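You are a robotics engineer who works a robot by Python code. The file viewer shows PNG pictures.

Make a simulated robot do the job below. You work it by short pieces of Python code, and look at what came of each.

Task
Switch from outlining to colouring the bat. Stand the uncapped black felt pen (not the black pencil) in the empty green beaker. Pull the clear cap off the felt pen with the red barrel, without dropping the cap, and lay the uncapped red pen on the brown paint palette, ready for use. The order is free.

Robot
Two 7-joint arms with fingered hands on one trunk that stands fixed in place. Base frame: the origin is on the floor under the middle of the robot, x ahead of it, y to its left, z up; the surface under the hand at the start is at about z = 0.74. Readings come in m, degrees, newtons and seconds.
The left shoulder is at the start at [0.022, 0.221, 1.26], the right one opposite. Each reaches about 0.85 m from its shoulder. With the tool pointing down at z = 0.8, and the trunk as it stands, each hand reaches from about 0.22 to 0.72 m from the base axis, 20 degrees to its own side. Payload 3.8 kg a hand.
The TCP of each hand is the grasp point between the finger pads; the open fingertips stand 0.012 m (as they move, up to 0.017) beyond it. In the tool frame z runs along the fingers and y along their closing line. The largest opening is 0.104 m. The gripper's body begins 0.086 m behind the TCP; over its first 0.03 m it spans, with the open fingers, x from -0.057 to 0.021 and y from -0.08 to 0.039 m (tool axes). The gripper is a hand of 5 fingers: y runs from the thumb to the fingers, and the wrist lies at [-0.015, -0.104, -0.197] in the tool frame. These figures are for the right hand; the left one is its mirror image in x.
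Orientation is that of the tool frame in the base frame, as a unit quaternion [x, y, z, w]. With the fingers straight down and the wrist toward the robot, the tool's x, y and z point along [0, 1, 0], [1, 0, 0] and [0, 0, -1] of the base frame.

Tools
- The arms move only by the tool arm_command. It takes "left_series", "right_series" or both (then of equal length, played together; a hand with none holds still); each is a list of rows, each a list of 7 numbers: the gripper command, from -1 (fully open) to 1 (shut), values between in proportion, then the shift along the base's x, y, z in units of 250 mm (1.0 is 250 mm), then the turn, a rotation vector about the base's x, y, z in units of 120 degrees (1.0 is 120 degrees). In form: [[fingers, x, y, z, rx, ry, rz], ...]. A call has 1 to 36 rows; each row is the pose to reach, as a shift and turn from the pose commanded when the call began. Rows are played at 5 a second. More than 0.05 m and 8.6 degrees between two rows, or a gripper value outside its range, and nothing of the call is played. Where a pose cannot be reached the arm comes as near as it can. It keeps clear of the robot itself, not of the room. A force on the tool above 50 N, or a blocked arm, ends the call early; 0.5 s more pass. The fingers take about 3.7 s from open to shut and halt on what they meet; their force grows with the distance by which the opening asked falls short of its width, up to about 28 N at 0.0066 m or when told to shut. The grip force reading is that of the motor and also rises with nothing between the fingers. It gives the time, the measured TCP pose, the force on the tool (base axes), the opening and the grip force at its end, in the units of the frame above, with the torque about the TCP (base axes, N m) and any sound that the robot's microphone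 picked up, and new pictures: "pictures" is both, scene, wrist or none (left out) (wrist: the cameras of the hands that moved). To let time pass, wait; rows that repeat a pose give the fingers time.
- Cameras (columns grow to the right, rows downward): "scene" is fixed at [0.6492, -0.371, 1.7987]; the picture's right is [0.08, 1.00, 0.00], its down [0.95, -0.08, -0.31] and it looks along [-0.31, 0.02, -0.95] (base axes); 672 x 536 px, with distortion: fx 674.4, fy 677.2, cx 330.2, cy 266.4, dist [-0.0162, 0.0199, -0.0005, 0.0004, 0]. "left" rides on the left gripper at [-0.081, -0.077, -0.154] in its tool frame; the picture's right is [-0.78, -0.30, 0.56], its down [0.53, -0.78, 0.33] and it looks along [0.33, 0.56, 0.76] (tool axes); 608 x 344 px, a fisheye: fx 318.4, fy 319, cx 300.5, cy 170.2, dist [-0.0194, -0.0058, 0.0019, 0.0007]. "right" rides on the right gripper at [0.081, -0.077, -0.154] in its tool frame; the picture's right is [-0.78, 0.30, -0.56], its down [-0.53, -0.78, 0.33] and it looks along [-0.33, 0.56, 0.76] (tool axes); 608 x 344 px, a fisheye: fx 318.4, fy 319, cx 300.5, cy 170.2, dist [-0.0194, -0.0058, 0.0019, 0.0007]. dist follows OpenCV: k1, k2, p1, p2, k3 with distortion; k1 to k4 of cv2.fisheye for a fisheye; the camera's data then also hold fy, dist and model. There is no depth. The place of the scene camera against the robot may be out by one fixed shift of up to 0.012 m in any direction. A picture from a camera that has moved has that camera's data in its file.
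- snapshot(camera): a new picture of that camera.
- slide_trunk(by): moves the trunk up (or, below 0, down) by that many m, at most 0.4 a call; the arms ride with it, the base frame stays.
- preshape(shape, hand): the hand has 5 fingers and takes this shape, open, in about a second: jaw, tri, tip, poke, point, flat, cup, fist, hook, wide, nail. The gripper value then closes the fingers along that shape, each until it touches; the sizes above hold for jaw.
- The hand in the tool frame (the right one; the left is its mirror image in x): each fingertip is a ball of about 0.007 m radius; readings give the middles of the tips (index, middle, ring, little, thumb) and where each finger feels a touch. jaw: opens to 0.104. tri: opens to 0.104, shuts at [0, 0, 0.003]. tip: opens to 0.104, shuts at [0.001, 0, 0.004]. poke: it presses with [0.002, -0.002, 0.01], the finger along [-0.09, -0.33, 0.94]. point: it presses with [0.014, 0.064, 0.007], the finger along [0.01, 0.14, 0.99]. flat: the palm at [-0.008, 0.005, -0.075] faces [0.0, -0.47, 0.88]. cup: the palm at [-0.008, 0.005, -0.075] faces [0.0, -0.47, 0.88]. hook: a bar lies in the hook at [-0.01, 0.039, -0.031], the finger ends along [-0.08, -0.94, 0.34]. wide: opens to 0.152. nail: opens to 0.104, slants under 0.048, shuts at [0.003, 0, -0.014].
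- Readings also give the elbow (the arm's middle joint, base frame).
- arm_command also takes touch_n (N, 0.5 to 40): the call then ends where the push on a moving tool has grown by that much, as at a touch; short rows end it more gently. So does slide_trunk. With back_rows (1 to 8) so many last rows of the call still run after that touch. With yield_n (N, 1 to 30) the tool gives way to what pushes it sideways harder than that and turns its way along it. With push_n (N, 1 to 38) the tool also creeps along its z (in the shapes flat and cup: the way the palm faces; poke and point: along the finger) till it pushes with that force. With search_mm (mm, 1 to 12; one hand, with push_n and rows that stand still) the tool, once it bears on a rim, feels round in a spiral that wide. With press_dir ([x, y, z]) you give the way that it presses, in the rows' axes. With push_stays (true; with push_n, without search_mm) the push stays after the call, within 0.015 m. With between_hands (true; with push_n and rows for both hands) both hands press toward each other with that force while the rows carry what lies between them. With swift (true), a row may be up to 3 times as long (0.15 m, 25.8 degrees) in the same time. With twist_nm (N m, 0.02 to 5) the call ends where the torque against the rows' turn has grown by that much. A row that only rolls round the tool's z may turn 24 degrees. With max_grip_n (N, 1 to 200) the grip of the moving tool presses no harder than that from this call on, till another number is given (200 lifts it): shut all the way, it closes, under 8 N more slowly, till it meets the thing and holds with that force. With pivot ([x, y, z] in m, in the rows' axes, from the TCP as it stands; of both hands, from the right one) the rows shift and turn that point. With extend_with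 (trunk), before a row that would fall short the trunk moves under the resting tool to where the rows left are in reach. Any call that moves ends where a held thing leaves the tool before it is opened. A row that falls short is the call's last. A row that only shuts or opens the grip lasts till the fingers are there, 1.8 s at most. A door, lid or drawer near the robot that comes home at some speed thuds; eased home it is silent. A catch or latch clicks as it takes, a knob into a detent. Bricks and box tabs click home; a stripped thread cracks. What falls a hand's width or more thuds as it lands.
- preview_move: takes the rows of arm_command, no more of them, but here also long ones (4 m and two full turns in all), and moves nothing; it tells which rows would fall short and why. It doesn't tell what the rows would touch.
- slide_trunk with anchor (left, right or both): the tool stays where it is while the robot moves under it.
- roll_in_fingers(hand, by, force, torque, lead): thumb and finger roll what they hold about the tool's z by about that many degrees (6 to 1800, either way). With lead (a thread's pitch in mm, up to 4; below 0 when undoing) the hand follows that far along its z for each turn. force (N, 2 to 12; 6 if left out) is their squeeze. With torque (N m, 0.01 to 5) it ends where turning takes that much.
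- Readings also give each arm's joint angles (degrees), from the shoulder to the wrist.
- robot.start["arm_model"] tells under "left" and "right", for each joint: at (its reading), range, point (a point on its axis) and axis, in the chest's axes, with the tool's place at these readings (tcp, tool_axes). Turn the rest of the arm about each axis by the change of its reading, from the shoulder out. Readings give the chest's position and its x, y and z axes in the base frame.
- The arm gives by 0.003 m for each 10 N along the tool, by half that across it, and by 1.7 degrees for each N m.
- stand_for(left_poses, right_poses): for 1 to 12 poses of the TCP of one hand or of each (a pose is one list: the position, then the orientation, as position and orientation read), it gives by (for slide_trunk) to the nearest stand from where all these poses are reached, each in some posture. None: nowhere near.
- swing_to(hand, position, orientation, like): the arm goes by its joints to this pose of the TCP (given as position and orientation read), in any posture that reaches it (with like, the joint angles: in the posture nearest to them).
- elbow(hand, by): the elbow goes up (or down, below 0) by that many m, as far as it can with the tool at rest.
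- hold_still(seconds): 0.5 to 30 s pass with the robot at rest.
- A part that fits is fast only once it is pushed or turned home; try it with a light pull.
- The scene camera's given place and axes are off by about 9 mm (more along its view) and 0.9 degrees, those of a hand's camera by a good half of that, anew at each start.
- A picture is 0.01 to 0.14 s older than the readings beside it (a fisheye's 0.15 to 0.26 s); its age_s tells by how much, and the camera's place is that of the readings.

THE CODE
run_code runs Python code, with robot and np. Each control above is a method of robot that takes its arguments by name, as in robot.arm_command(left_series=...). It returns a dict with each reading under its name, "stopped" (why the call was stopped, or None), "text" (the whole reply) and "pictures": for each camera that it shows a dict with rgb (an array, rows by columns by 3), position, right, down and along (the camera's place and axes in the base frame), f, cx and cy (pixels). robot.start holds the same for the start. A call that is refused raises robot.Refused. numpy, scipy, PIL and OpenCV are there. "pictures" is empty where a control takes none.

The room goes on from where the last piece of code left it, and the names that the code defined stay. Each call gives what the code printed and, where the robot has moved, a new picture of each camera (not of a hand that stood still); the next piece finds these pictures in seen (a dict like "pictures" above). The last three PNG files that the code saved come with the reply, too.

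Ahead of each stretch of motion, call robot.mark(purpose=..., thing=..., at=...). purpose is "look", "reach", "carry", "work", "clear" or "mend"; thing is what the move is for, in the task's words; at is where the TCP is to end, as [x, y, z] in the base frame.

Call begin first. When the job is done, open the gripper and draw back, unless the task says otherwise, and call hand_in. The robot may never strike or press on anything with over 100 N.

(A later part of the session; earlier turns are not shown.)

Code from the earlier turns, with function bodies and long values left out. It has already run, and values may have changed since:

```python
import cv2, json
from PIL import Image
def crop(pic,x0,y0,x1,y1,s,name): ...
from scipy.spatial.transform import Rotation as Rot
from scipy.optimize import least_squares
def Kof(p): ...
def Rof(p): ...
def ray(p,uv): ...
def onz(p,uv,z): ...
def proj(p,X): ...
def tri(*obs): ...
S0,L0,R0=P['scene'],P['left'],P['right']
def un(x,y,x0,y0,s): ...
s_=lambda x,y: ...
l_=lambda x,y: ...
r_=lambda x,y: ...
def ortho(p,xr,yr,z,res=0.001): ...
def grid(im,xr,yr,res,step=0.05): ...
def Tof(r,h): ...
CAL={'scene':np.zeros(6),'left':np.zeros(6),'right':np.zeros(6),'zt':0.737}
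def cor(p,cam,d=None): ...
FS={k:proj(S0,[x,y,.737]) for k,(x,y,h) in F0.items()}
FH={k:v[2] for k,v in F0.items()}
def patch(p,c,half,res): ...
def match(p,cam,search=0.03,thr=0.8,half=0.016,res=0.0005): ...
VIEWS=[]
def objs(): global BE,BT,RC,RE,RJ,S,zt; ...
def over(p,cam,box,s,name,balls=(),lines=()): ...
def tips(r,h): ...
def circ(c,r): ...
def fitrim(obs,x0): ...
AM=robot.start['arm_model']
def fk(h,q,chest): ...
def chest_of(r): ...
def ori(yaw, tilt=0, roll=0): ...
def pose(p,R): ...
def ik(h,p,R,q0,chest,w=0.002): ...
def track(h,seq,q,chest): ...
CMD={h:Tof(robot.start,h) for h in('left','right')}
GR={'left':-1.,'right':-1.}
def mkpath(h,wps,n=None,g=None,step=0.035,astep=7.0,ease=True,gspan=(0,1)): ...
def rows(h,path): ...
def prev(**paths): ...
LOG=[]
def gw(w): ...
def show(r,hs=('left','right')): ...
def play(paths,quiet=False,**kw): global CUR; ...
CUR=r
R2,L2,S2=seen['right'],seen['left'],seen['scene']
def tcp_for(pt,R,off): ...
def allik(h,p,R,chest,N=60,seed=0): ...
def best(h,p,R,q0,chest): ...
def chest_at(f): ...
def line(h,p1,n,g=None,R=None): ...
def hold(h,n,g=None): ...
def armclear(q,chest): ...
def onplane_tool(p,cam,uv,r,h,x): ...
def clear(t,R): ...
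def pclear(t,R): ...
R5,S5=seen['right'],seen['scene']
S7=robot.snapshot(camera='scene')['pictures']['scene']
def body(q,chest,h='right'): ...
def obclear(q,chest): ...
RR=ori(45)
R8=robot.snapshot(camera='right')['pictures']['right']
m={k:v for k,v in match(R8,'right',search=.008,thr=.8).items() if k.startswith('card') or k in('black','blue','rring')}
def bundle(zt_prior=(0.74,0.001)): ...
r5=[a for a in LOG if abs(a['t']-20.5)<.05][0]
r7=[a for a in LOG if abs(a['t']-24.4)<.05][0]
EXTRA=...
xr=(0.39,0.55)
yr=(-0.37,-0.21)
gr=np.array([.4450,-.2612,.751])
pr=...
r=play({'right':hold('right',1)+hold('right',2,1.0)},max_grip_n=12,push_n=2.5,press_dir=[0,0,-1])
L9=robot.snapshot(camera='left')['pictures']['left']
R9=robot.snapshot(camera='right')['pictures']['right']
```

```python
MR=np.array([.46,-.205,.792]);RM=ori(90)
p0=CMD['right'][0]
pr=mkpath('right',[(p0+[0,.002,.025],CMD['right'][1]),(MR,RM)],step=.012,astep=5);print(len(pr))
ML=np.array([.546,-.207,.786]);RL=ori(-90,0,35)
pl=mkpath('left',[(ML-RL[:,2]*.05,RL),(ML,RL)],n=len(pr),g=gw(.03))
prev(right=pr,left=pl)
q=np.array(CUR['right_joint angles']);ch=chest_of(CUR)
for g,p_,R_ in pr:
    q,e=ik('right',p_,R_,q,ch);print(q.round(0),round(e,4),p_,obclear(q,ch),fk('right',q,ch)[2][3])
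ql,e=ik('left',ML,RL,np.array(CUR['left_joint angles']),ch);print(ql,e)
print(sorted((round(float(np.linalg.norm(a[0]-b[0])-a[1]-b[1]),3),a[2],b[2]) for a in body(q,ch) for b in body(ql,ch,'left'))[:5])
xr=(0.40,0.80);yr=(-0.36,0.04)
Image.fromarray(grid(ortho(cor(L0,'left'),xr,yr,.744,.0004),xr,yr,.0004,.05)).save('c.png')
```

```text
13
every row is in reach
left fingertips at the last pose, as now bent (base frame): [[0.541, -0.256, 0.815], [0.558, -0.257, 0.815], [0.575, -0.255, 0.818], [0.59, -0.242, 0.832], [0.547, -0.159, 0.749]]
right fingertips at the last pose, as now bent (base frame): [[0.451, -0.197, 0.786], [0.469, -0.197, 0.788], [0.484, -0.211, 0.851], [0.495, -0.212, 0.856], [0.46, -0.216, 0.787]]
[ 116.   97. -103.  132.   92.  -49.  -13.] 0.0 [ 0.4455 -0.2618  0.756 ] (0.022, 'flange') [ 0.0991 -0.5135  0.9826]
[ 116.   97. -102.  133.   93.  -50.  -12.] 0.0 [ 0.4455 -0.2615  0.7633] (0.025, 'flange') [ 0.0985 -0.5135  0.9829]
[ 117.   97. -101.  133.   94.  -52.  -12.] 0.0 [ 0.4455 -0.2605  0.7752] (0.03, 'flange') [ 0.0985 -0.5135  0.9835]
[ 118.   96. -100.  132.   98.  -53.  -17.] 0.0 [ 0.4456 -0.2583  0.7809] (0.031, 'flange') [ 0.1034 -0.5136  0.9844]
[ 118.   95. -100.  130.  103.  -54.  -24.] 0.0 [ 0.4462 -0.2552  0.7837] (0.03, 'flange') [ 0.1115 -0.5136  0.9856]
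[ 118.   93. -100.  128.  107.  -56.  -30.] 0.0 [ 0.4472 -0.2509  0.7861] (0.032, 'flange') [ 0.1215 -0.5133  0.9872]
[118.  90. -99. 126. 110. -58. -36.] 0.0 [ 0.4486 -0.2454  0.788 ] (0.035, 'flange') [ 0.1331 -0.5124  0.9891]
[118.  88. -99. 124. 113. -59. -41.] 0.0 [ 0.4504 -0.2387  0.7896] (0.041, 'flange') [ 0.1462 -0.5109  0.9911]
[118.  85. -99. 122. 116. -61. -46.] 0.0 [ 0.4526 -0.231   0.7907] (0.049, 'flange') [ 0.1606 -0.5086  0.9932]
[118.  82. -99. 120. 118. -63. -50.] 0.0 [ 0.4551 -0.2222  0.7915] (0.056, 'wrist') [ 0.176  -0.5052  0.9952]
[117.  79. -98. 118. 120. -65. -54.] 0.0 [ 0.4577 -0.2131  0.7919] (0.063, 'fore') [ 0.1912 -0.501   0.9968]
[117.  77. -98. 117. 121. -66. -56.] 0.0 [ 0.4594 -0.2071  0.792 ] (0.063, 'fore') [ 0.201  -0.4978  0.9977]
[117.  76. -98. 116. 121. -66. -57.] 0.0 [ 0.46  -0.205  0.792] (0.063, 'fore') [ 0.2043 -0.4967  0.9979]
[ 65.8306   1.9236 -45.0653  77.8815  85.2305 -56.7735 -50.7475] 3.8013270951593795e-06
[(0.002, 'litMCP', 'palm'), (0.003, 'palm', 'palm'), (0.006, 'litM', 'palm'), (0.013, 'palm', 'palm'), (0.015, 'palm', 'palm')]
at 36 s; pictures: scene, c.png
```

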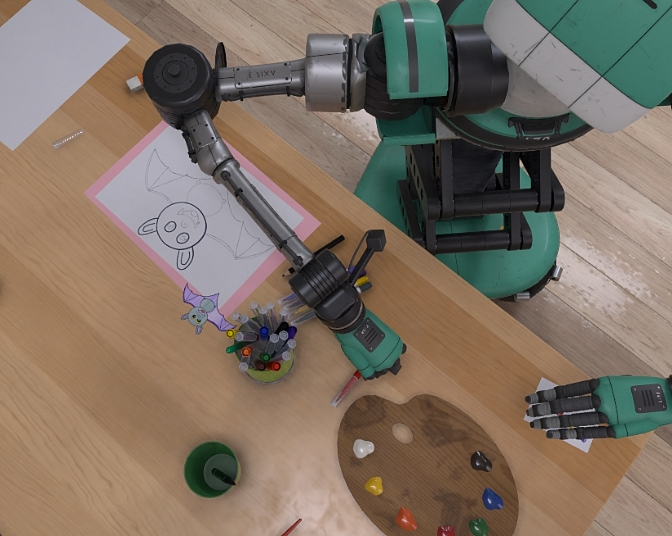

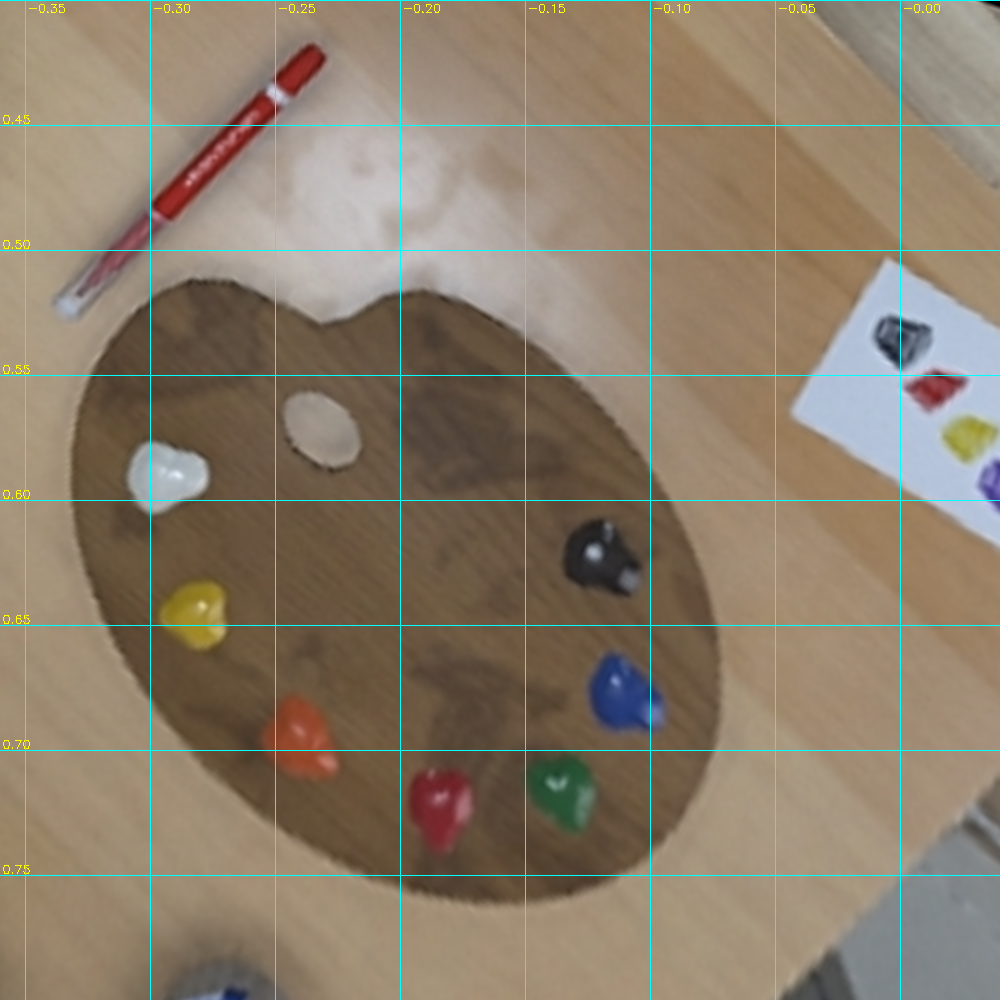

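```python
MR=np.array([.46,-.205,.826]);ML=np.array([.546,-.207,.82])
q,e=ik('right',MR,RM,q,ch)
for ro in(45,50,55,60):
    ql,e=ik('left',ML,ori(-90,0,ro),np.array(CUR['left_joint angles']),ch);Bl=body(ql,ch,'left')
    print(ro,ql.round(),min((round(float(np.linalg.norm(a[0]-b[0])-a[1]-b[1]),3),a[2],b[2]) for a in body(q,ch) for b in Bl),min((round(b[0][2]-b[1],3),b[2]) for b in Bl if b[0][0]-b[0][1]>.36))
RL=ori(-90,0,55)
robot.mark(purpose='carry',thing='felt pen with the red barrel',at=[float(v) for v in MR])
r=robot.preshape(shape='tri',hand='left');GR['left']=-1.;show(r)
pr=mkpath('right',[(p0+[0,.002,.03],CMD['right'][1]),(MR,RM)],step=.009,astep=5)
pl=mkpath('left',[(ML-RL[:,2]*.06+[.006,0,0],RL)],n=len(pr),g=gw(.034))
print(len(pr))
r=play({'right':pr,'left':pl})
```

```text
45 [ 62.   1. -40.  80.  92. -55. -57.] (0.007, 'palm', 'palm') (np.float64(0.795), 'thIP')
50 [ 59.   0. -38.  79.  95. -54. -62.] (0.011, 'palm', 'palm') (np.float64(0.791), 'thIP')
55 [ 56.  -1. -35.  78.  99. -55. -69.] (0.014, 'litDIP', 'idxPIP') (np.float64(0.785), 'fore')
60 [ 54.  -3. -32.  76. 103. -56. -75.] (0.012, 'litPIP', 'idxPIP') (np.float64(0.77), 'fore')
t 37.1 stopped None
  left_position [0.5562, -0.0191, 0.848]
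  left_orientation [0.966, 0.0, 0.001, 0.258]
  left_contact_force [0.5, -0.2, 0.0]
  left_ft_torque [0.01, 0.04, 0.01]
  left_gripper_width 0.1022
  left_finger_force 0.1
  left_shape tri
  left_fingertips [[-0.0088, 0.0583, 0.0025], [0.0089, 0.0598, 0.0036], [0.025, -0.0071, -0.0531], [0.0361, -0.0094, -0.0564], [0.0001, -0.0589, 0.0023]]
  left_joint angles [66.4, 24.2, -32.2, 93.7, 96.7, -74.0, -46.4]
  left_elbow [0.3203, 0.3252, 0.8207]
  right_position [0.4456, -0.2617, 0.7535]
  right_orientation [0.383, 0.924, 0.003, 0.0]
  right_contact_force [-1.4, -0.7, 4.4]
  right_ft_torque [0.04, 0.0, -0.04]
  right_gripper_width 0.0006
  right_finger_force 4.5
  right_shape tri
  right_fingertips [[0.0085, 0.0072, 0.0047], [-0.0089, 0.0072, 0.003], [-0.0246, -0.0065, -0.0603], [-0.0357, -0.0078, -0.0649], [-0.0003, -0.0119, 0.0045]]
  right_touch [[0.0091, 0.0021, 0.0064], [-0.0092, 0.0018, 0.0052], None, None, [0.0, -0.0066, 0.0061]]
  right_joint angles [115.7, 97.0, -103.3, 132.6, 91.9, -48.3, -12.2]
  right_elbow [0.0994, -0.5138, 0.9835]
  trunk travel left (down, up) [-0.091, 0.366]
  chest position [0.0687, 0.0009, 1.0031]
15
right resync [-0.0148 -0.0546 -0.048 ] 44.41142697414167
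left resync [ 0.0035  0.1055 -0.0064] 19.47168740723112
t 38.5 stopped stopped in row 5 (right hand): the held thing left the tool; the commanded pose is now the measured one
  left_position [0.5555, -0.0524, 0.848]
  left_orientation [0.952, 0.001, 0.0, 0.305]
  left_contact_force [-0.9, 0.8, 0.4]
  left_ft_torque [0.01, -0.02, 0.0]
  left_gripper_width 0.085
  left_finger_force 1.9
  left_shape tri
  left_fingertips [[-0.0076, 0.0479, 0.0039], [0.0091, 0.0493, 0.0038], [0.025, -0.0071, -0.0551], [0.0371, -0.0076, -0.0609], [-0.0002, -0.0493, 0.0024]]
  left_joint angles [64.3, 20.2, -32.2, 92.7, 96.8, -69.9, -48.4]
  left_elbow [0.3178, 0.3064, 0.8075]
  right_position [0.4452, -0.2596, 0.778]
  right_orientation [0.378, 0.926, 0.001, 0.0]
  right_contact_force [0.1, 1.0, 0.1]
  right_ft_torque [0.0, 0.0, 0.03]
  right_gripper_width 0.001
  right_finger_force 7.9
  right_shape tri
  right_fingertips [[0.0079, 0.0026, 0.0031], [-0.0089, 0.0041, 0.0026], [-0.0247, -0.0062, -0.0619], [-0.0371, -0.0065, -0.0677], [0.0002, -0.0048, 0.0011]]
  right_joint angles [117.4, 97.2, -99.8, 133.1, 95.1, -52.3, -12.1]
  right_elbow [0.102, -0.5145, 0.9832]
  left joints allow a turn about the tool's z of [130.0, -200.0]
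  right joints allow a turn about the tool's z of [30.0, -180.0]
  trunk travel left (down, up) [-0.091, 0.366]
  chest position [0.069, 0.0006, 1.003]
  stopped in row 5 (right hand) the held thing left the tool; the commanded pose is now the measured one
at 38 s; pictures: scene, right, left
```

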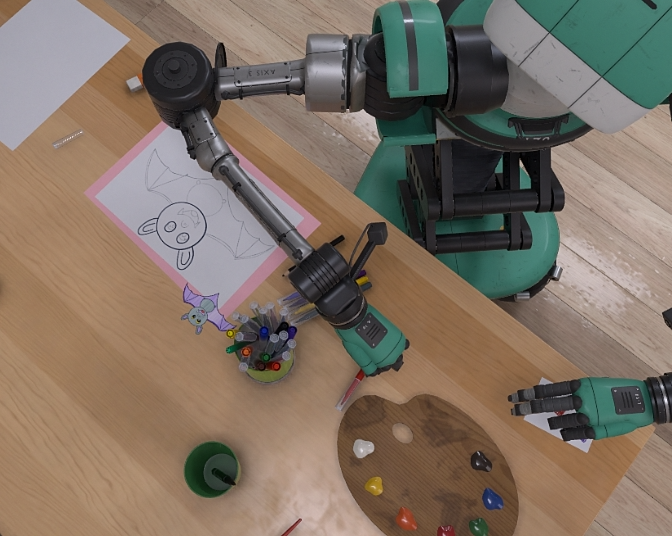

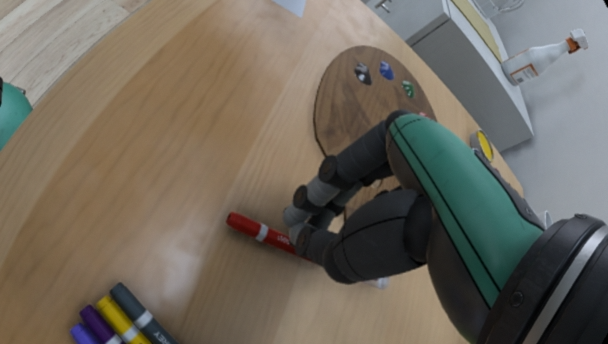

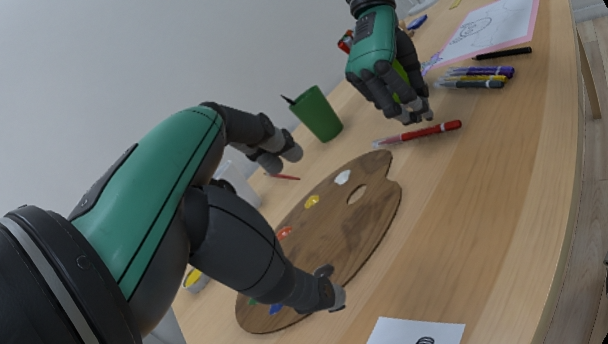

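```python
print(LOG[-1]['text'][:200])
R10,S10,L10=seen['right'],seen['scene'],seen['left']
xr=(0.39,0.55);yr=(-0.37,-0.21)
Image.fromarray(np.hstack([grid(ortho(cor(p,c),xr,yr,zt+.0053,.00033),xr,yr,.00033,.02) for p,c in((S10,'scene'),(R10,'right'),(L10,'left'))])).save('c.png')
over(S5,'scene',(155,425,215,490),16,'a.png')
```

```text
t: 38.5
left_position: [0.5555, -0.0524, 0.848]
left_orientation: [0.952, 0.001, 0.0, 0.305]
left_contact_force: [-0.9, 0.8, 0.4]
left_ft_torque: [0.01, -0.02, 0.0]
left_gripper_width: 0.085
left_fing
at 38 s; pictures: c.png, a.png
```

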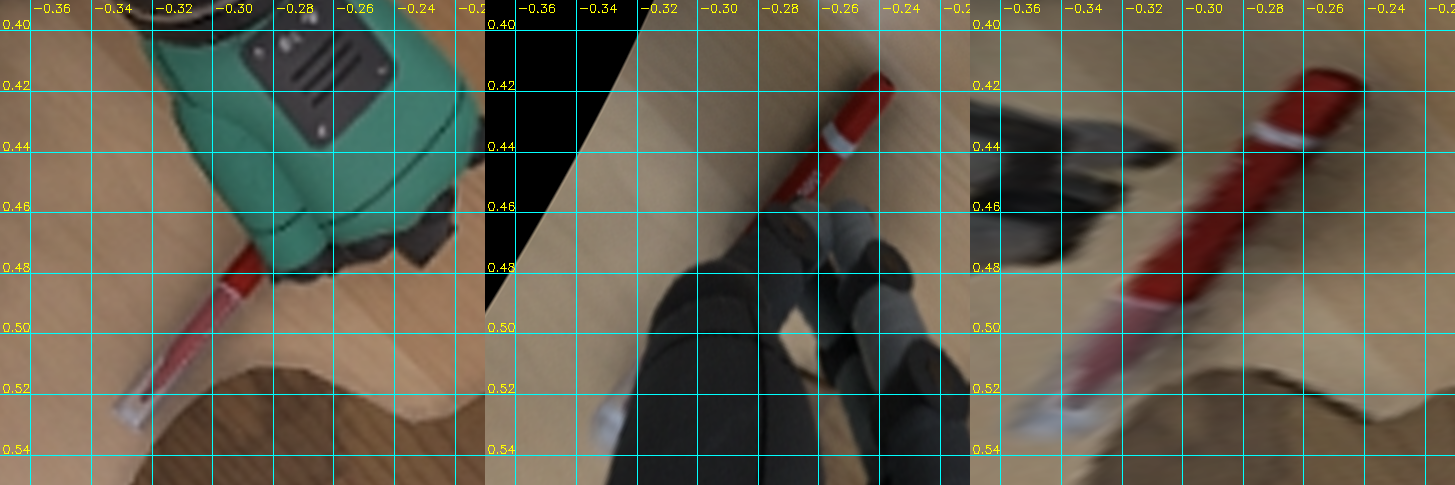

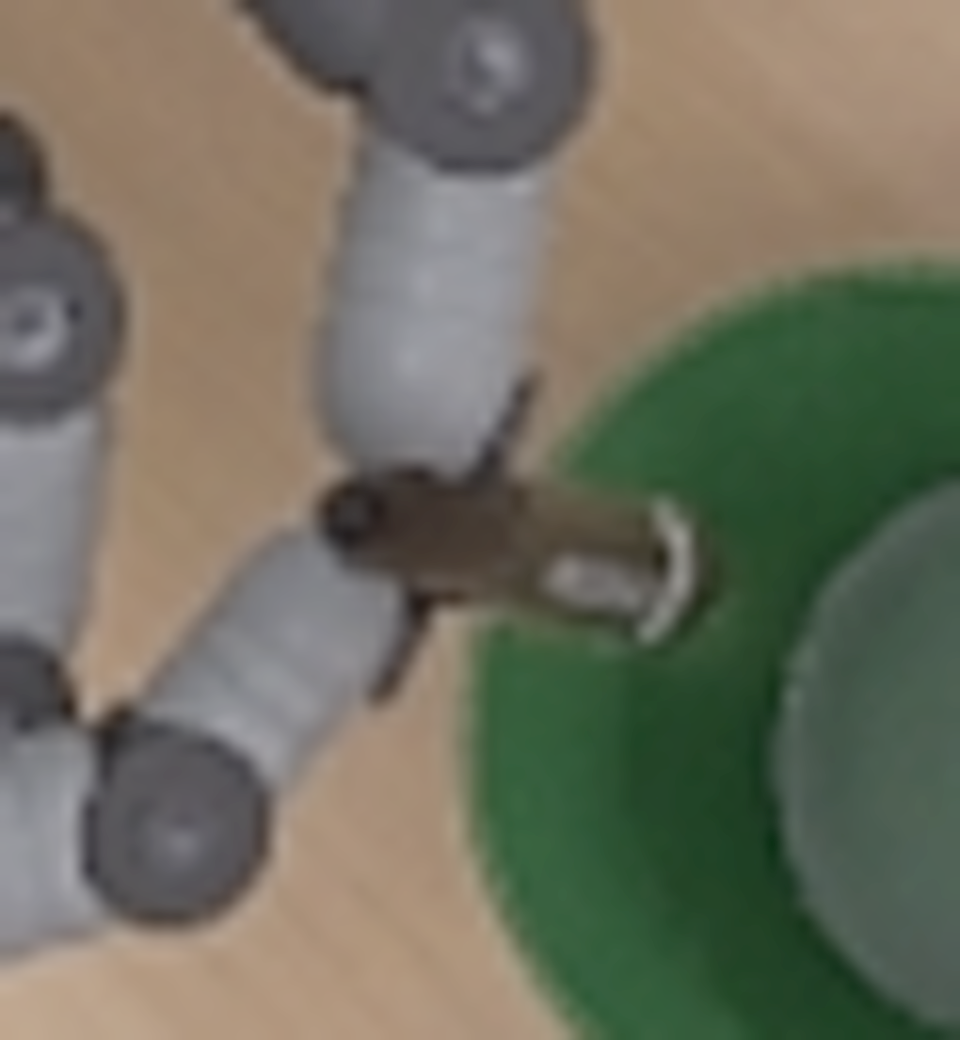

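```python
RE2=np.array([.4163,-.2378,.7455]);RC2=np.array([.529,-.330,.7455]);rdir=(RC2-RE2)/np.linalg.norm(RC2-RE2)
RR=ori(50.7);gp=RE2+rdir*.040;gp[2]=.748
gr=tcp_for(gp,RR,np.array([.002,-.0012,-.0143]));print(gr)
q,e=ik('right',gr,RR,np.array(CUR['right_joint angles']),ch);print(q,e,obclear(q,ch))
robot.mark(purpose='mend',thing='felt pen with the red barrel',at=[float(v) for v in gr])
r=robot.preshape(shape='nail',hand='right');GR['right']=-1.;show(r,('right',))
pr=mkpath('right',[(gr+[0,0,.022],RR),(gr+[0,0,.008],RR)],n=15,g=gw(.021),gspan=(0,.4))
r=play({'right':pr})
R11=robot.snapshot(camera='right')['pictures']['right']
over(R11,'right',(220,120,430,310),5,'a.png',[(c,.007) for c in tips(CUR,'right')[[0,4]]],[np.linspace(RE2,RC2,20)])
```

```text
[ 0.4496 -0.2635  0.7337]
[ 113.2587   94.5716 -104.4124  128.6124   96.1678  -46.4091  -22.2615] 3.294709138248076e-06 (0.001, 'wrist')
t 39.4 stopped None
  right_position [0.4453, -0.2595, 0.7779]
  right_orientation [0.378, 0.926, 0.001, 0.0]
  right_contact_force [-0.9, -0.2, 1.2]
  right_ft_torque [-0.03, 0.01, 0.0]
  right_gripper_width 0.0941
  right_finger_force 0.2
  right_shape nail
  right_fingertips [[0.0022, 0.0535, 0.0038], [-0.009, -0.0036, -0.046], [-0.0245, -0.0068, -0.0591], [-0.0368, -0.0071, -0.0651], [0.0008, -0.0544, 0.0036]]
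  right_joint angles [117.4, 97.1, -99.8, 133.0, 95.1, -52.3, -12.1]
  right_elbow [0.102, -0.5145, 0.9832]
  trunk travel left (down, up) [-0.091, 0.366]
  chest position [0.069, 0.0007, 1.003]
right err [ 0.0004 -0.0007  0.0011] 0.42
t 42.9 stopped None
  right_position [0.45, -0.2642, 0.7428]
  right_orientation [0.337, 0.942, 0.002, -0.003]
  right_contact_force [0.8, -0.4, -0.4]
  right_ft_torque [0.02, 0.0, -0.01]
  right_gripper_width 0.0218
  right_finger_force 0.1
  right_shape nail
  right_fingertips [[0.003, 0.0181, -0.0146], [-0.0097, -0.0027, -0.0473], [-0.025, -0.0073, -0.0563], [-0.0366, -0.0079, -0.0617], [0.0019, -0.0183, -0.0153]]
  right_joint angles [113.4, 94.9, -102.7, 128.9, 97.5, -47.9, -22.1]
  right_elbow [0.1105, -0.5146, 0.9822]
  right joints allow a turn about the tool's z of [50.0, -180.0]
  trunk travel left (down, up) [-0.091, 0.366]
  chest position [0.0691, 0.0007, 1.003]
at 43 s; pictures: scene, right, left, a.png
```

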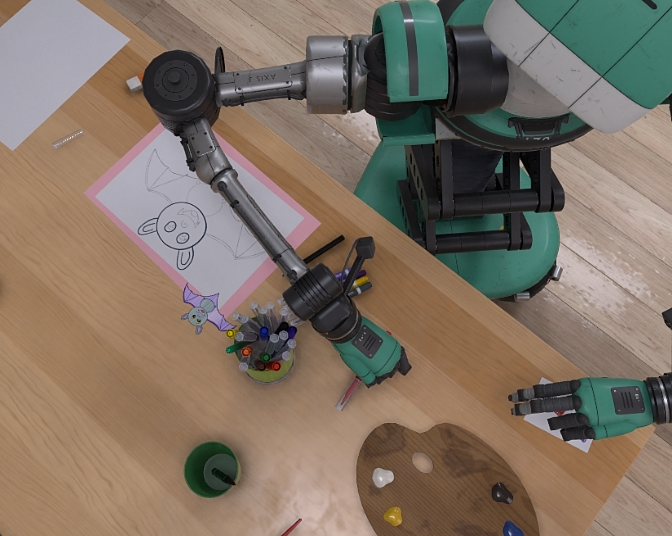

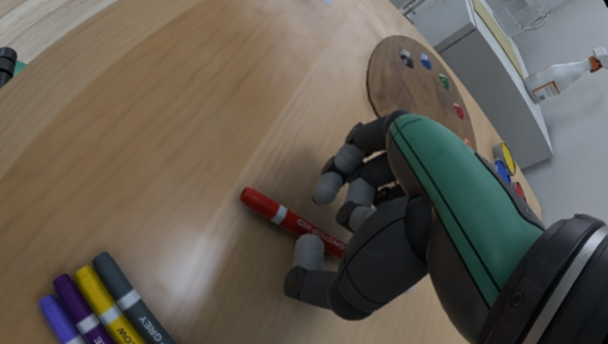

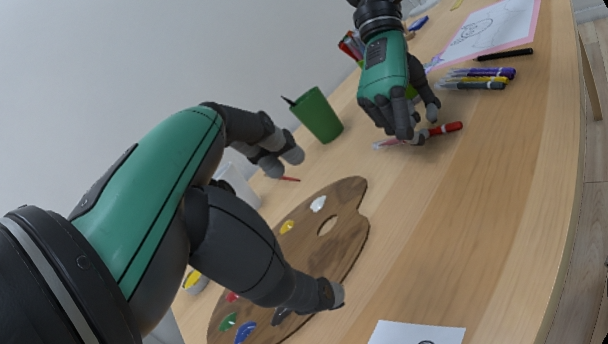

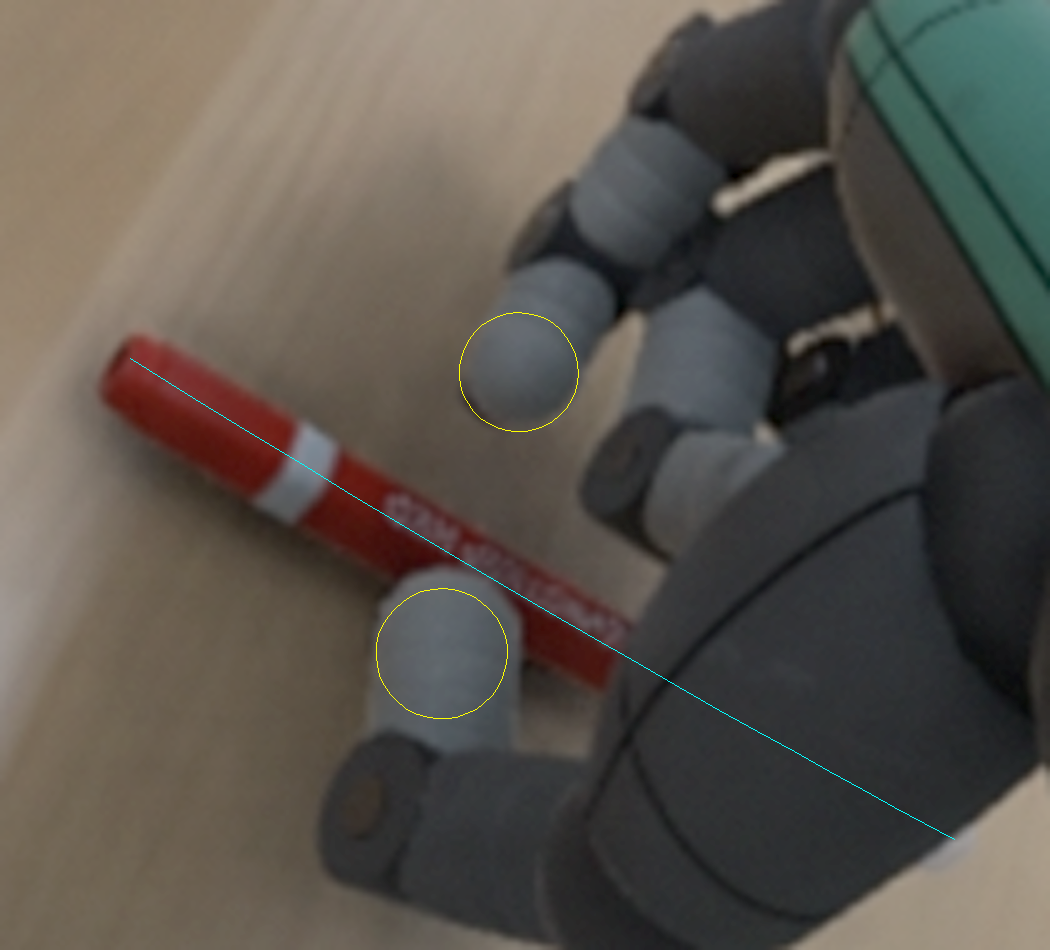

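```python
print(LOG[-1]['text'])
S11,L11=seen['scene'],seen['left']
xr=(0.40,0.90);yr=(-0.42,0.08)
ims=[ortho(cor(p,c),xr,yr,.744,.001) for p,c in((S10,'scene'),(S11,'scene'),(L10,'left'),(L11,'left'))]
Image.fromarray(np.vstack([np.hstack([grid(i,xr,yr,.001,.05) for i in ims[:2]]),np.hstack([grid(i,xr,yr,.001,.05) for i in ims[2:]])])).save('c.png')
for k in('hole','white','yellow','black','notch'):
    c=onz(cor(S0,'scene'),FS[k],.744);a=patch(cor(S0,'scene'),c,.018,.0005)
    for SS in(S10,S11):
        b=patch(cor(SS,'scene'),c,.098,.0005);m=cv2.matchTemplate(b,a,cv2.TM_CCOEFF_NORMED);_,mx,_,(j,i)=cv2.minMaxLoc(m);print(k,c,round(i*.0005-.08,4),round(j*.0005-.08,4),round(mx,2))
d=np.abs(S11['rgb'].astype(int)-S10['rgb'].astype(int)).max(2)
Image.fromarray(cv2.resize(np.clip(d*4,0,255).astype(np.uint8),None,fx=1.6,fy=1.6)).save('b.png')
over(S11,'scene',(215,240,425,420),5,'a.png')
```

```text
t: 42.9
left_position: [0.5556, -0.0523, 0.8479]
left_orientation: [0.952, 0.001, 0.0, 0.305]
left_contact_force: [-0.4, 1.1, 0.6]
left_ft_torque: [0.0, -0.06, -0.02]
left_gripper_width: 0.0813
left_finger_force: 0.0
left_shape: tri
left_fingertips: [[-0.0084, 0.0468, 0.0041], [0.0094, 0.0473, 0.004], [0.0252, -0.0072, -0.0561], [0.0363, -0.008, -0.0614], [-0.0004, -0.0487, 0.0031]]
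left_joint angles: [64.3, 20.2, -32.2, 92.7, 96.8, -69.9, -48.4]
left_elbow: [0.3178, 0.3064, 0.8075]
right_position: [0.45, -0.2642, 0.7428]
right_orientation: [0.337, 0.942, 0.002, -0.003]
right_contact_force: [0.8, -0.4, -0.4]
right_ft_torque: [0.02, 0.0, -0.01]
right_gripper_width: 0.0218
right_finger_force: 0.1
right_shape: nail
right_fingertips: [[0.003, 0.0181, -0.0146], [-0.0097, -0.0027, -0.0473], [-0.025, -0.0073, -0.0563], [-0.0366, -0.0079, -0.0617], [0.0019, -0.0183, -0.0153]]
right_joint angles: [113.4, 94.9, -102.7, 128.9, 97.5, -47.9, -22.1]
right_elbow: [0.1105, -0.5146, 0.9822]
right joints allow a turn about the tool's z of: [50.0, -180.0]
trunk travel left (down, up): [-0.091, 0.366]
chest position: [0.0691, 0.0007, 1.003]
chest axes: [[0.94, 0.0, -0.3411], [0.0, 1.0, 0.0001], [0.3411, -0.0001, 0.94]]
hole [ 0.5719 -0.2336  0.744 ] 0.0 0.0 0.99
hole [ 0.5719 -0.2336  0.744 ] 0.0455 0.025 0.97
white [ 0.5896 -0.2961  0.744 ] 0.0 0.0 1.0
white [ 0.5896 -0.2961  0.744 ] 0.044 0.025 0.99
yellow [ 0.6441 -0.2844  0.744 ] 0.0 0.0 1.0
yellow [ 0.6441 -0.2844  0.744 ] 0.044 0.0235 0.98
black [ 0.6228 -0.1207  0.744 ] 0.0 0.0 0.98
black [ 0.6228 -0.1207  0.744 ] 0.047 0.024 0.95
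notch [ 0.5283 -0.2294  0.744 ] 0.0 0.0 1.0
notch [ 0.5283 -0.2294  0.744 ] 0.0455 0.0265 0.98
at 43 s; pictures: c.png, b.png, a.png
```

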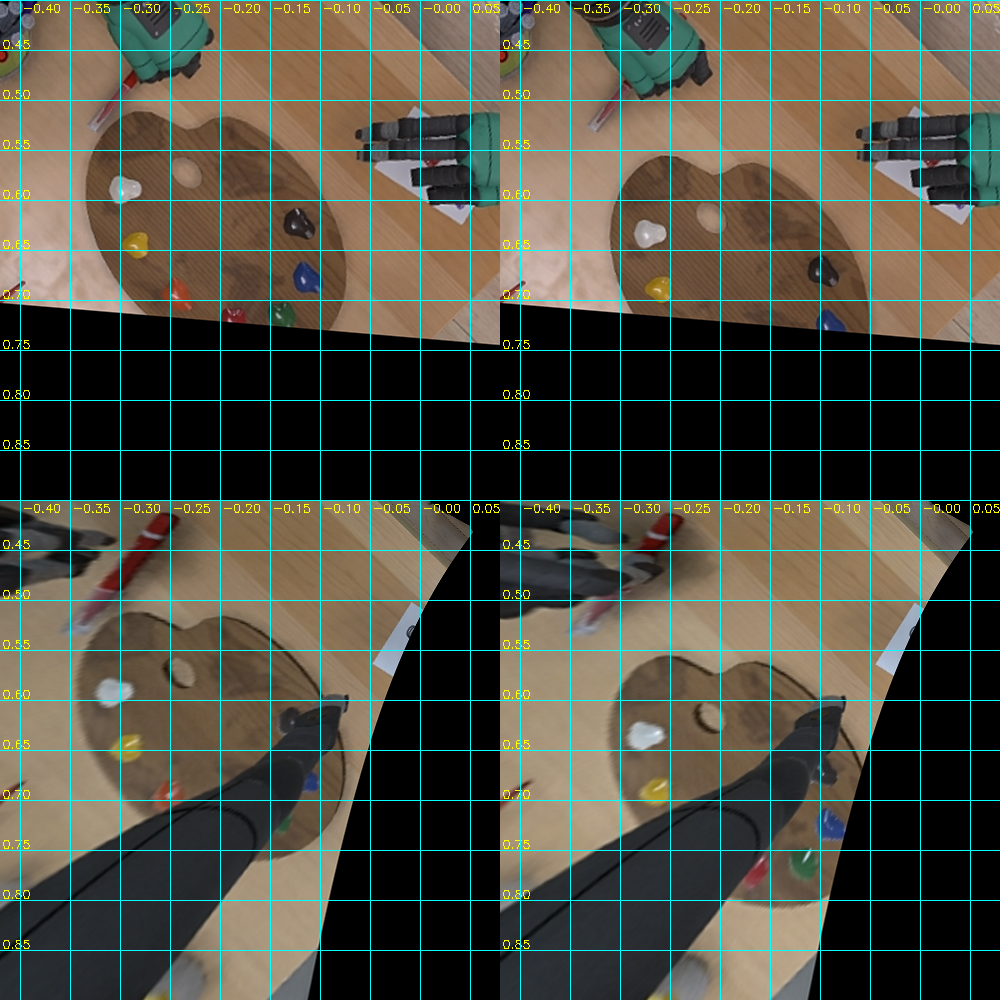

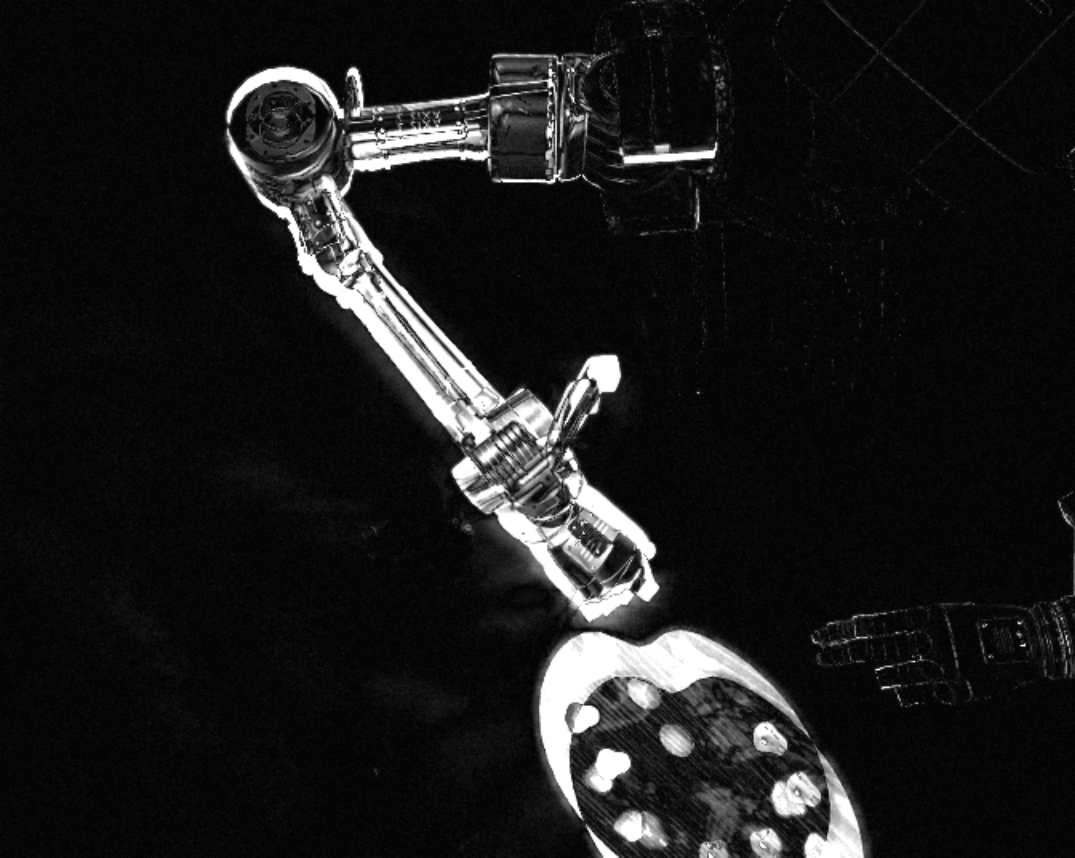

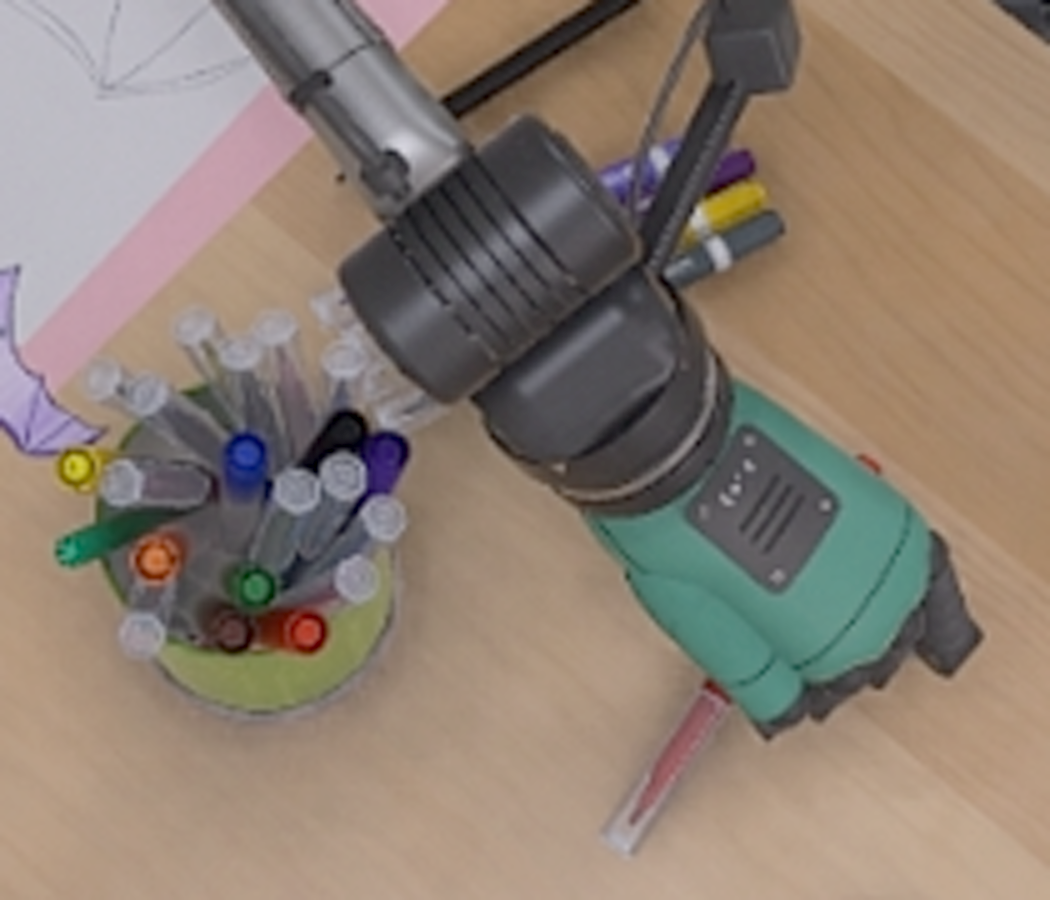

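```python
S=cor(S0,'scene');Rr0=cor(R0,'right')
NEAR=[]
for a,b in(((568,625),(862,662)),((585,662),(873,570)),((541,613),(902,726)),((511,611),(962,773)),((583,688),(900,532))):
    X,e=tri((S,s_(*a)),(Rr0,r_(*b)));print(X,e);NEAR.append(X)
def axes(h,q,chest):
    m=AM[h];R=np.eye(3);out=[]
    for i in range(7):
        a=np.array(m['axis'][i]);a/=np.linalg.norm(a);out.append(chest[1]@R@a);R=R@Rot.from_rotvec(a*np.radians(q[i]-m['at'][i])).as_matrix()
    return out
def cyl(c,a,h0,h1,r_):
    u=np.cross(a,[.1,.2,.9]);u/=np.linalg.norm(u);v=np.cross(a,u);an=np.linspace(0,2*np.pi,40)[:,None]
    return [c+a*h+r_*(np.cos(an)*u+np.sin(an)*v) for h in np.linspace(h0,h1,6)]
def wristrings(q,chest):
    pts=fk('right',q,chest)[2];ax=axes('right',q,chest)
    return cyl(pts[5],ax[5],-.036,.036,.026)+cyl(pts[6],ax[6],-.02,.02,.032)
ch=chest_of(CUR);q=np.array(CUR['right_joint angles'])
over(S11,'scene',(215,240,425,420),5,'a.png',[(X,.005) for X in NEAR],wristrings(q,ch))
for tl in(0,3):
    R_=ori(50.7,tl);g_=tcp_for(gp,R_,np.array([.002,-.0012,-.0143]))
    q2,e=ik('right',g_,R_,q,ch);W=np.vstack(wristrings(q2,ch));print(tl,[round(float(np.min(np.linalg.norm(W-X,axis=1))-.005),3) for X in NEAR])
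```

```text
[ 0.4075 -0.3966  0.8833] [0.0003 0.0003]
[ 0.4353 -0.3865  0.8856] [0.0004 0.0004]
[ 0.3971 -0.4154  0.8829] [0.0008 0.0008]
[ 0.3941 -0.4369  0.8845] [0.0016 0.0016]
[ 0.4533 -0.3889  0.8853] [0.0002 0.0002]
0 [0.016, 0.02, 0.029, 0.046, 0.033]
3 [0.022, 0.028, 0.034, 0.052, 0.041]
at 43 s; pictures: a.png
```

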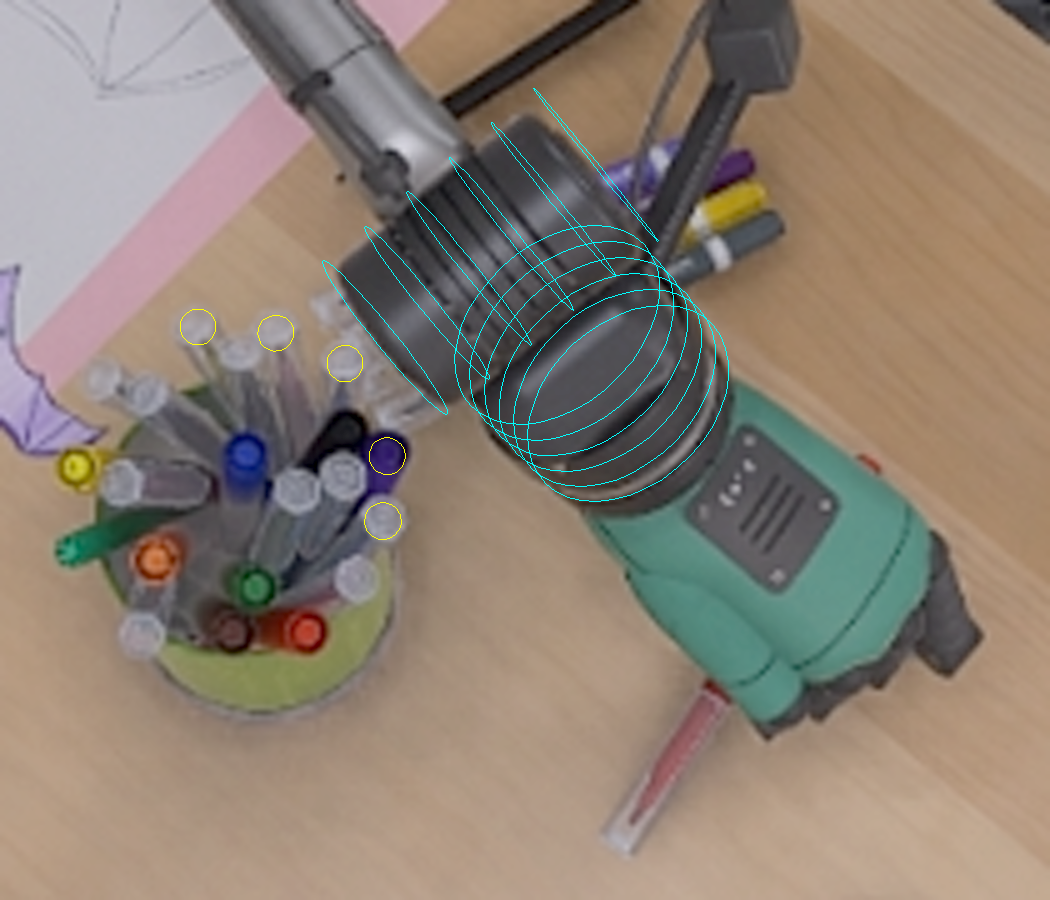

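```python
pr=[(GR['right'],gr+[0,0,.005-.0018*i],RR) for i in range(7)]
r=play({'right':pr},touch_n=3)
assert r['stopped'] and r['right_position'][2]<.738
r=play({'right':hold('right',3,1.0)},max_grip_n=6,push_n=3,press_dir=[0,0,-1])
R12=robot.snapshot(camera='right')['pictures']['right']
over(R12,'right',(220,120,430,310),5,'a.png',[],[np.linspace(RE2,RC2,20)])
L12=robot.snapshot(camera='left')['pictures']['left']
over(L12,'left',(350,70,490,170),8,'b.png')
```

```text
right resync [ 0.0002 -0.0006  0.0049] 0.4908557361358441
t 44.9 stopped stopped in row 7 (right hand): the force on the tool changed by as much as was asked; the commanded pose now lies on the row's line, as far along as the tool got
  right_position [0.4498, -0.2641, 0.7328]
  right_orientation [0.337, 0.942, 0.003, -0.003]
  right_contact_force [0.0, -1.0, 2.2]
  right_ft_torque [0.03, -0.04, 0.01]
  right_gripper_width 0.0208
  right_finger_force 0.1
  right_shape nail
  right_fingertips [[0.003, 0.0181, -0.0146], [-0.0097, -0.0027, -0.0473], [-0.025, -0.0073, -0.0563], [-0.0366, -0.0079, -0.0617], [0.0031, -0.0192, -0.0151]]
  right_touch [[0.0061, 0.0131, -0.0068], None, None, None, [0.0024, -0.0193, -0.0069]]
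  right_joint angles [112.1, 94.5, -103.3, 128.4, 96.7, -46.2, -22.5]
  right_elbow [0.1147, -0.5153, 0.9819]
  right joints allow a turn about the tool's z of [50.0, -180.0]
  trunk travel left (down, up) [-0.091, 0.366]
  chest position [0.0688, 0.0009, 1.0031]
  stopped in row 7 (right hand) the force on the tool changed by as much as was asked; the commanded pose now lies on the row's line, as far along as the tool got
right resync [-0.0005 -0.0002 -0.0001] 0.0
t 47.1 stopped None
  right_position [0.4493, -0.2643, 0.7327]
  right_orientation [0.337, 0.942, 0.003, -0.003]
  right_contact_force [-1.2, -0.1, 2.8]
  right_mean force [0.39, 0.17, 3.59]
  right_ft_torque [-0.02, -0.01, 0.01]
  right_gripper_width 0.0067
  right_finger_force 5.0
  right_shape nail
  right_fingertips [[0.0041, 0.0085, -0.0139], [-0.0093, -0.0027, -0.0549], [-0.0249, -0.0058, -0.0641], [-0.0358, -0.007, -0.0679], [0.0036, -0.0121, -0.015]]
  right_touch [[0.0049, 0.0059, -0.0109], None, None, None, [0.0033, -0.0073, -0.0125]]
  right_joint angles [112.0, 94.6, -103.2, 128.6, 96.6, -46.2, -22.5]
  right_elbow [0.112, -0.5138, 0.9808]
  right joints allow a turn about the tool's z of [50.0, -180.0]
  trunk travel left (down, up) [-0.091, 0.366]
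  chest position [0.0689, 0.0008, 1.003]
at 47 s; pictures: scene, right, a.png, b.png
```

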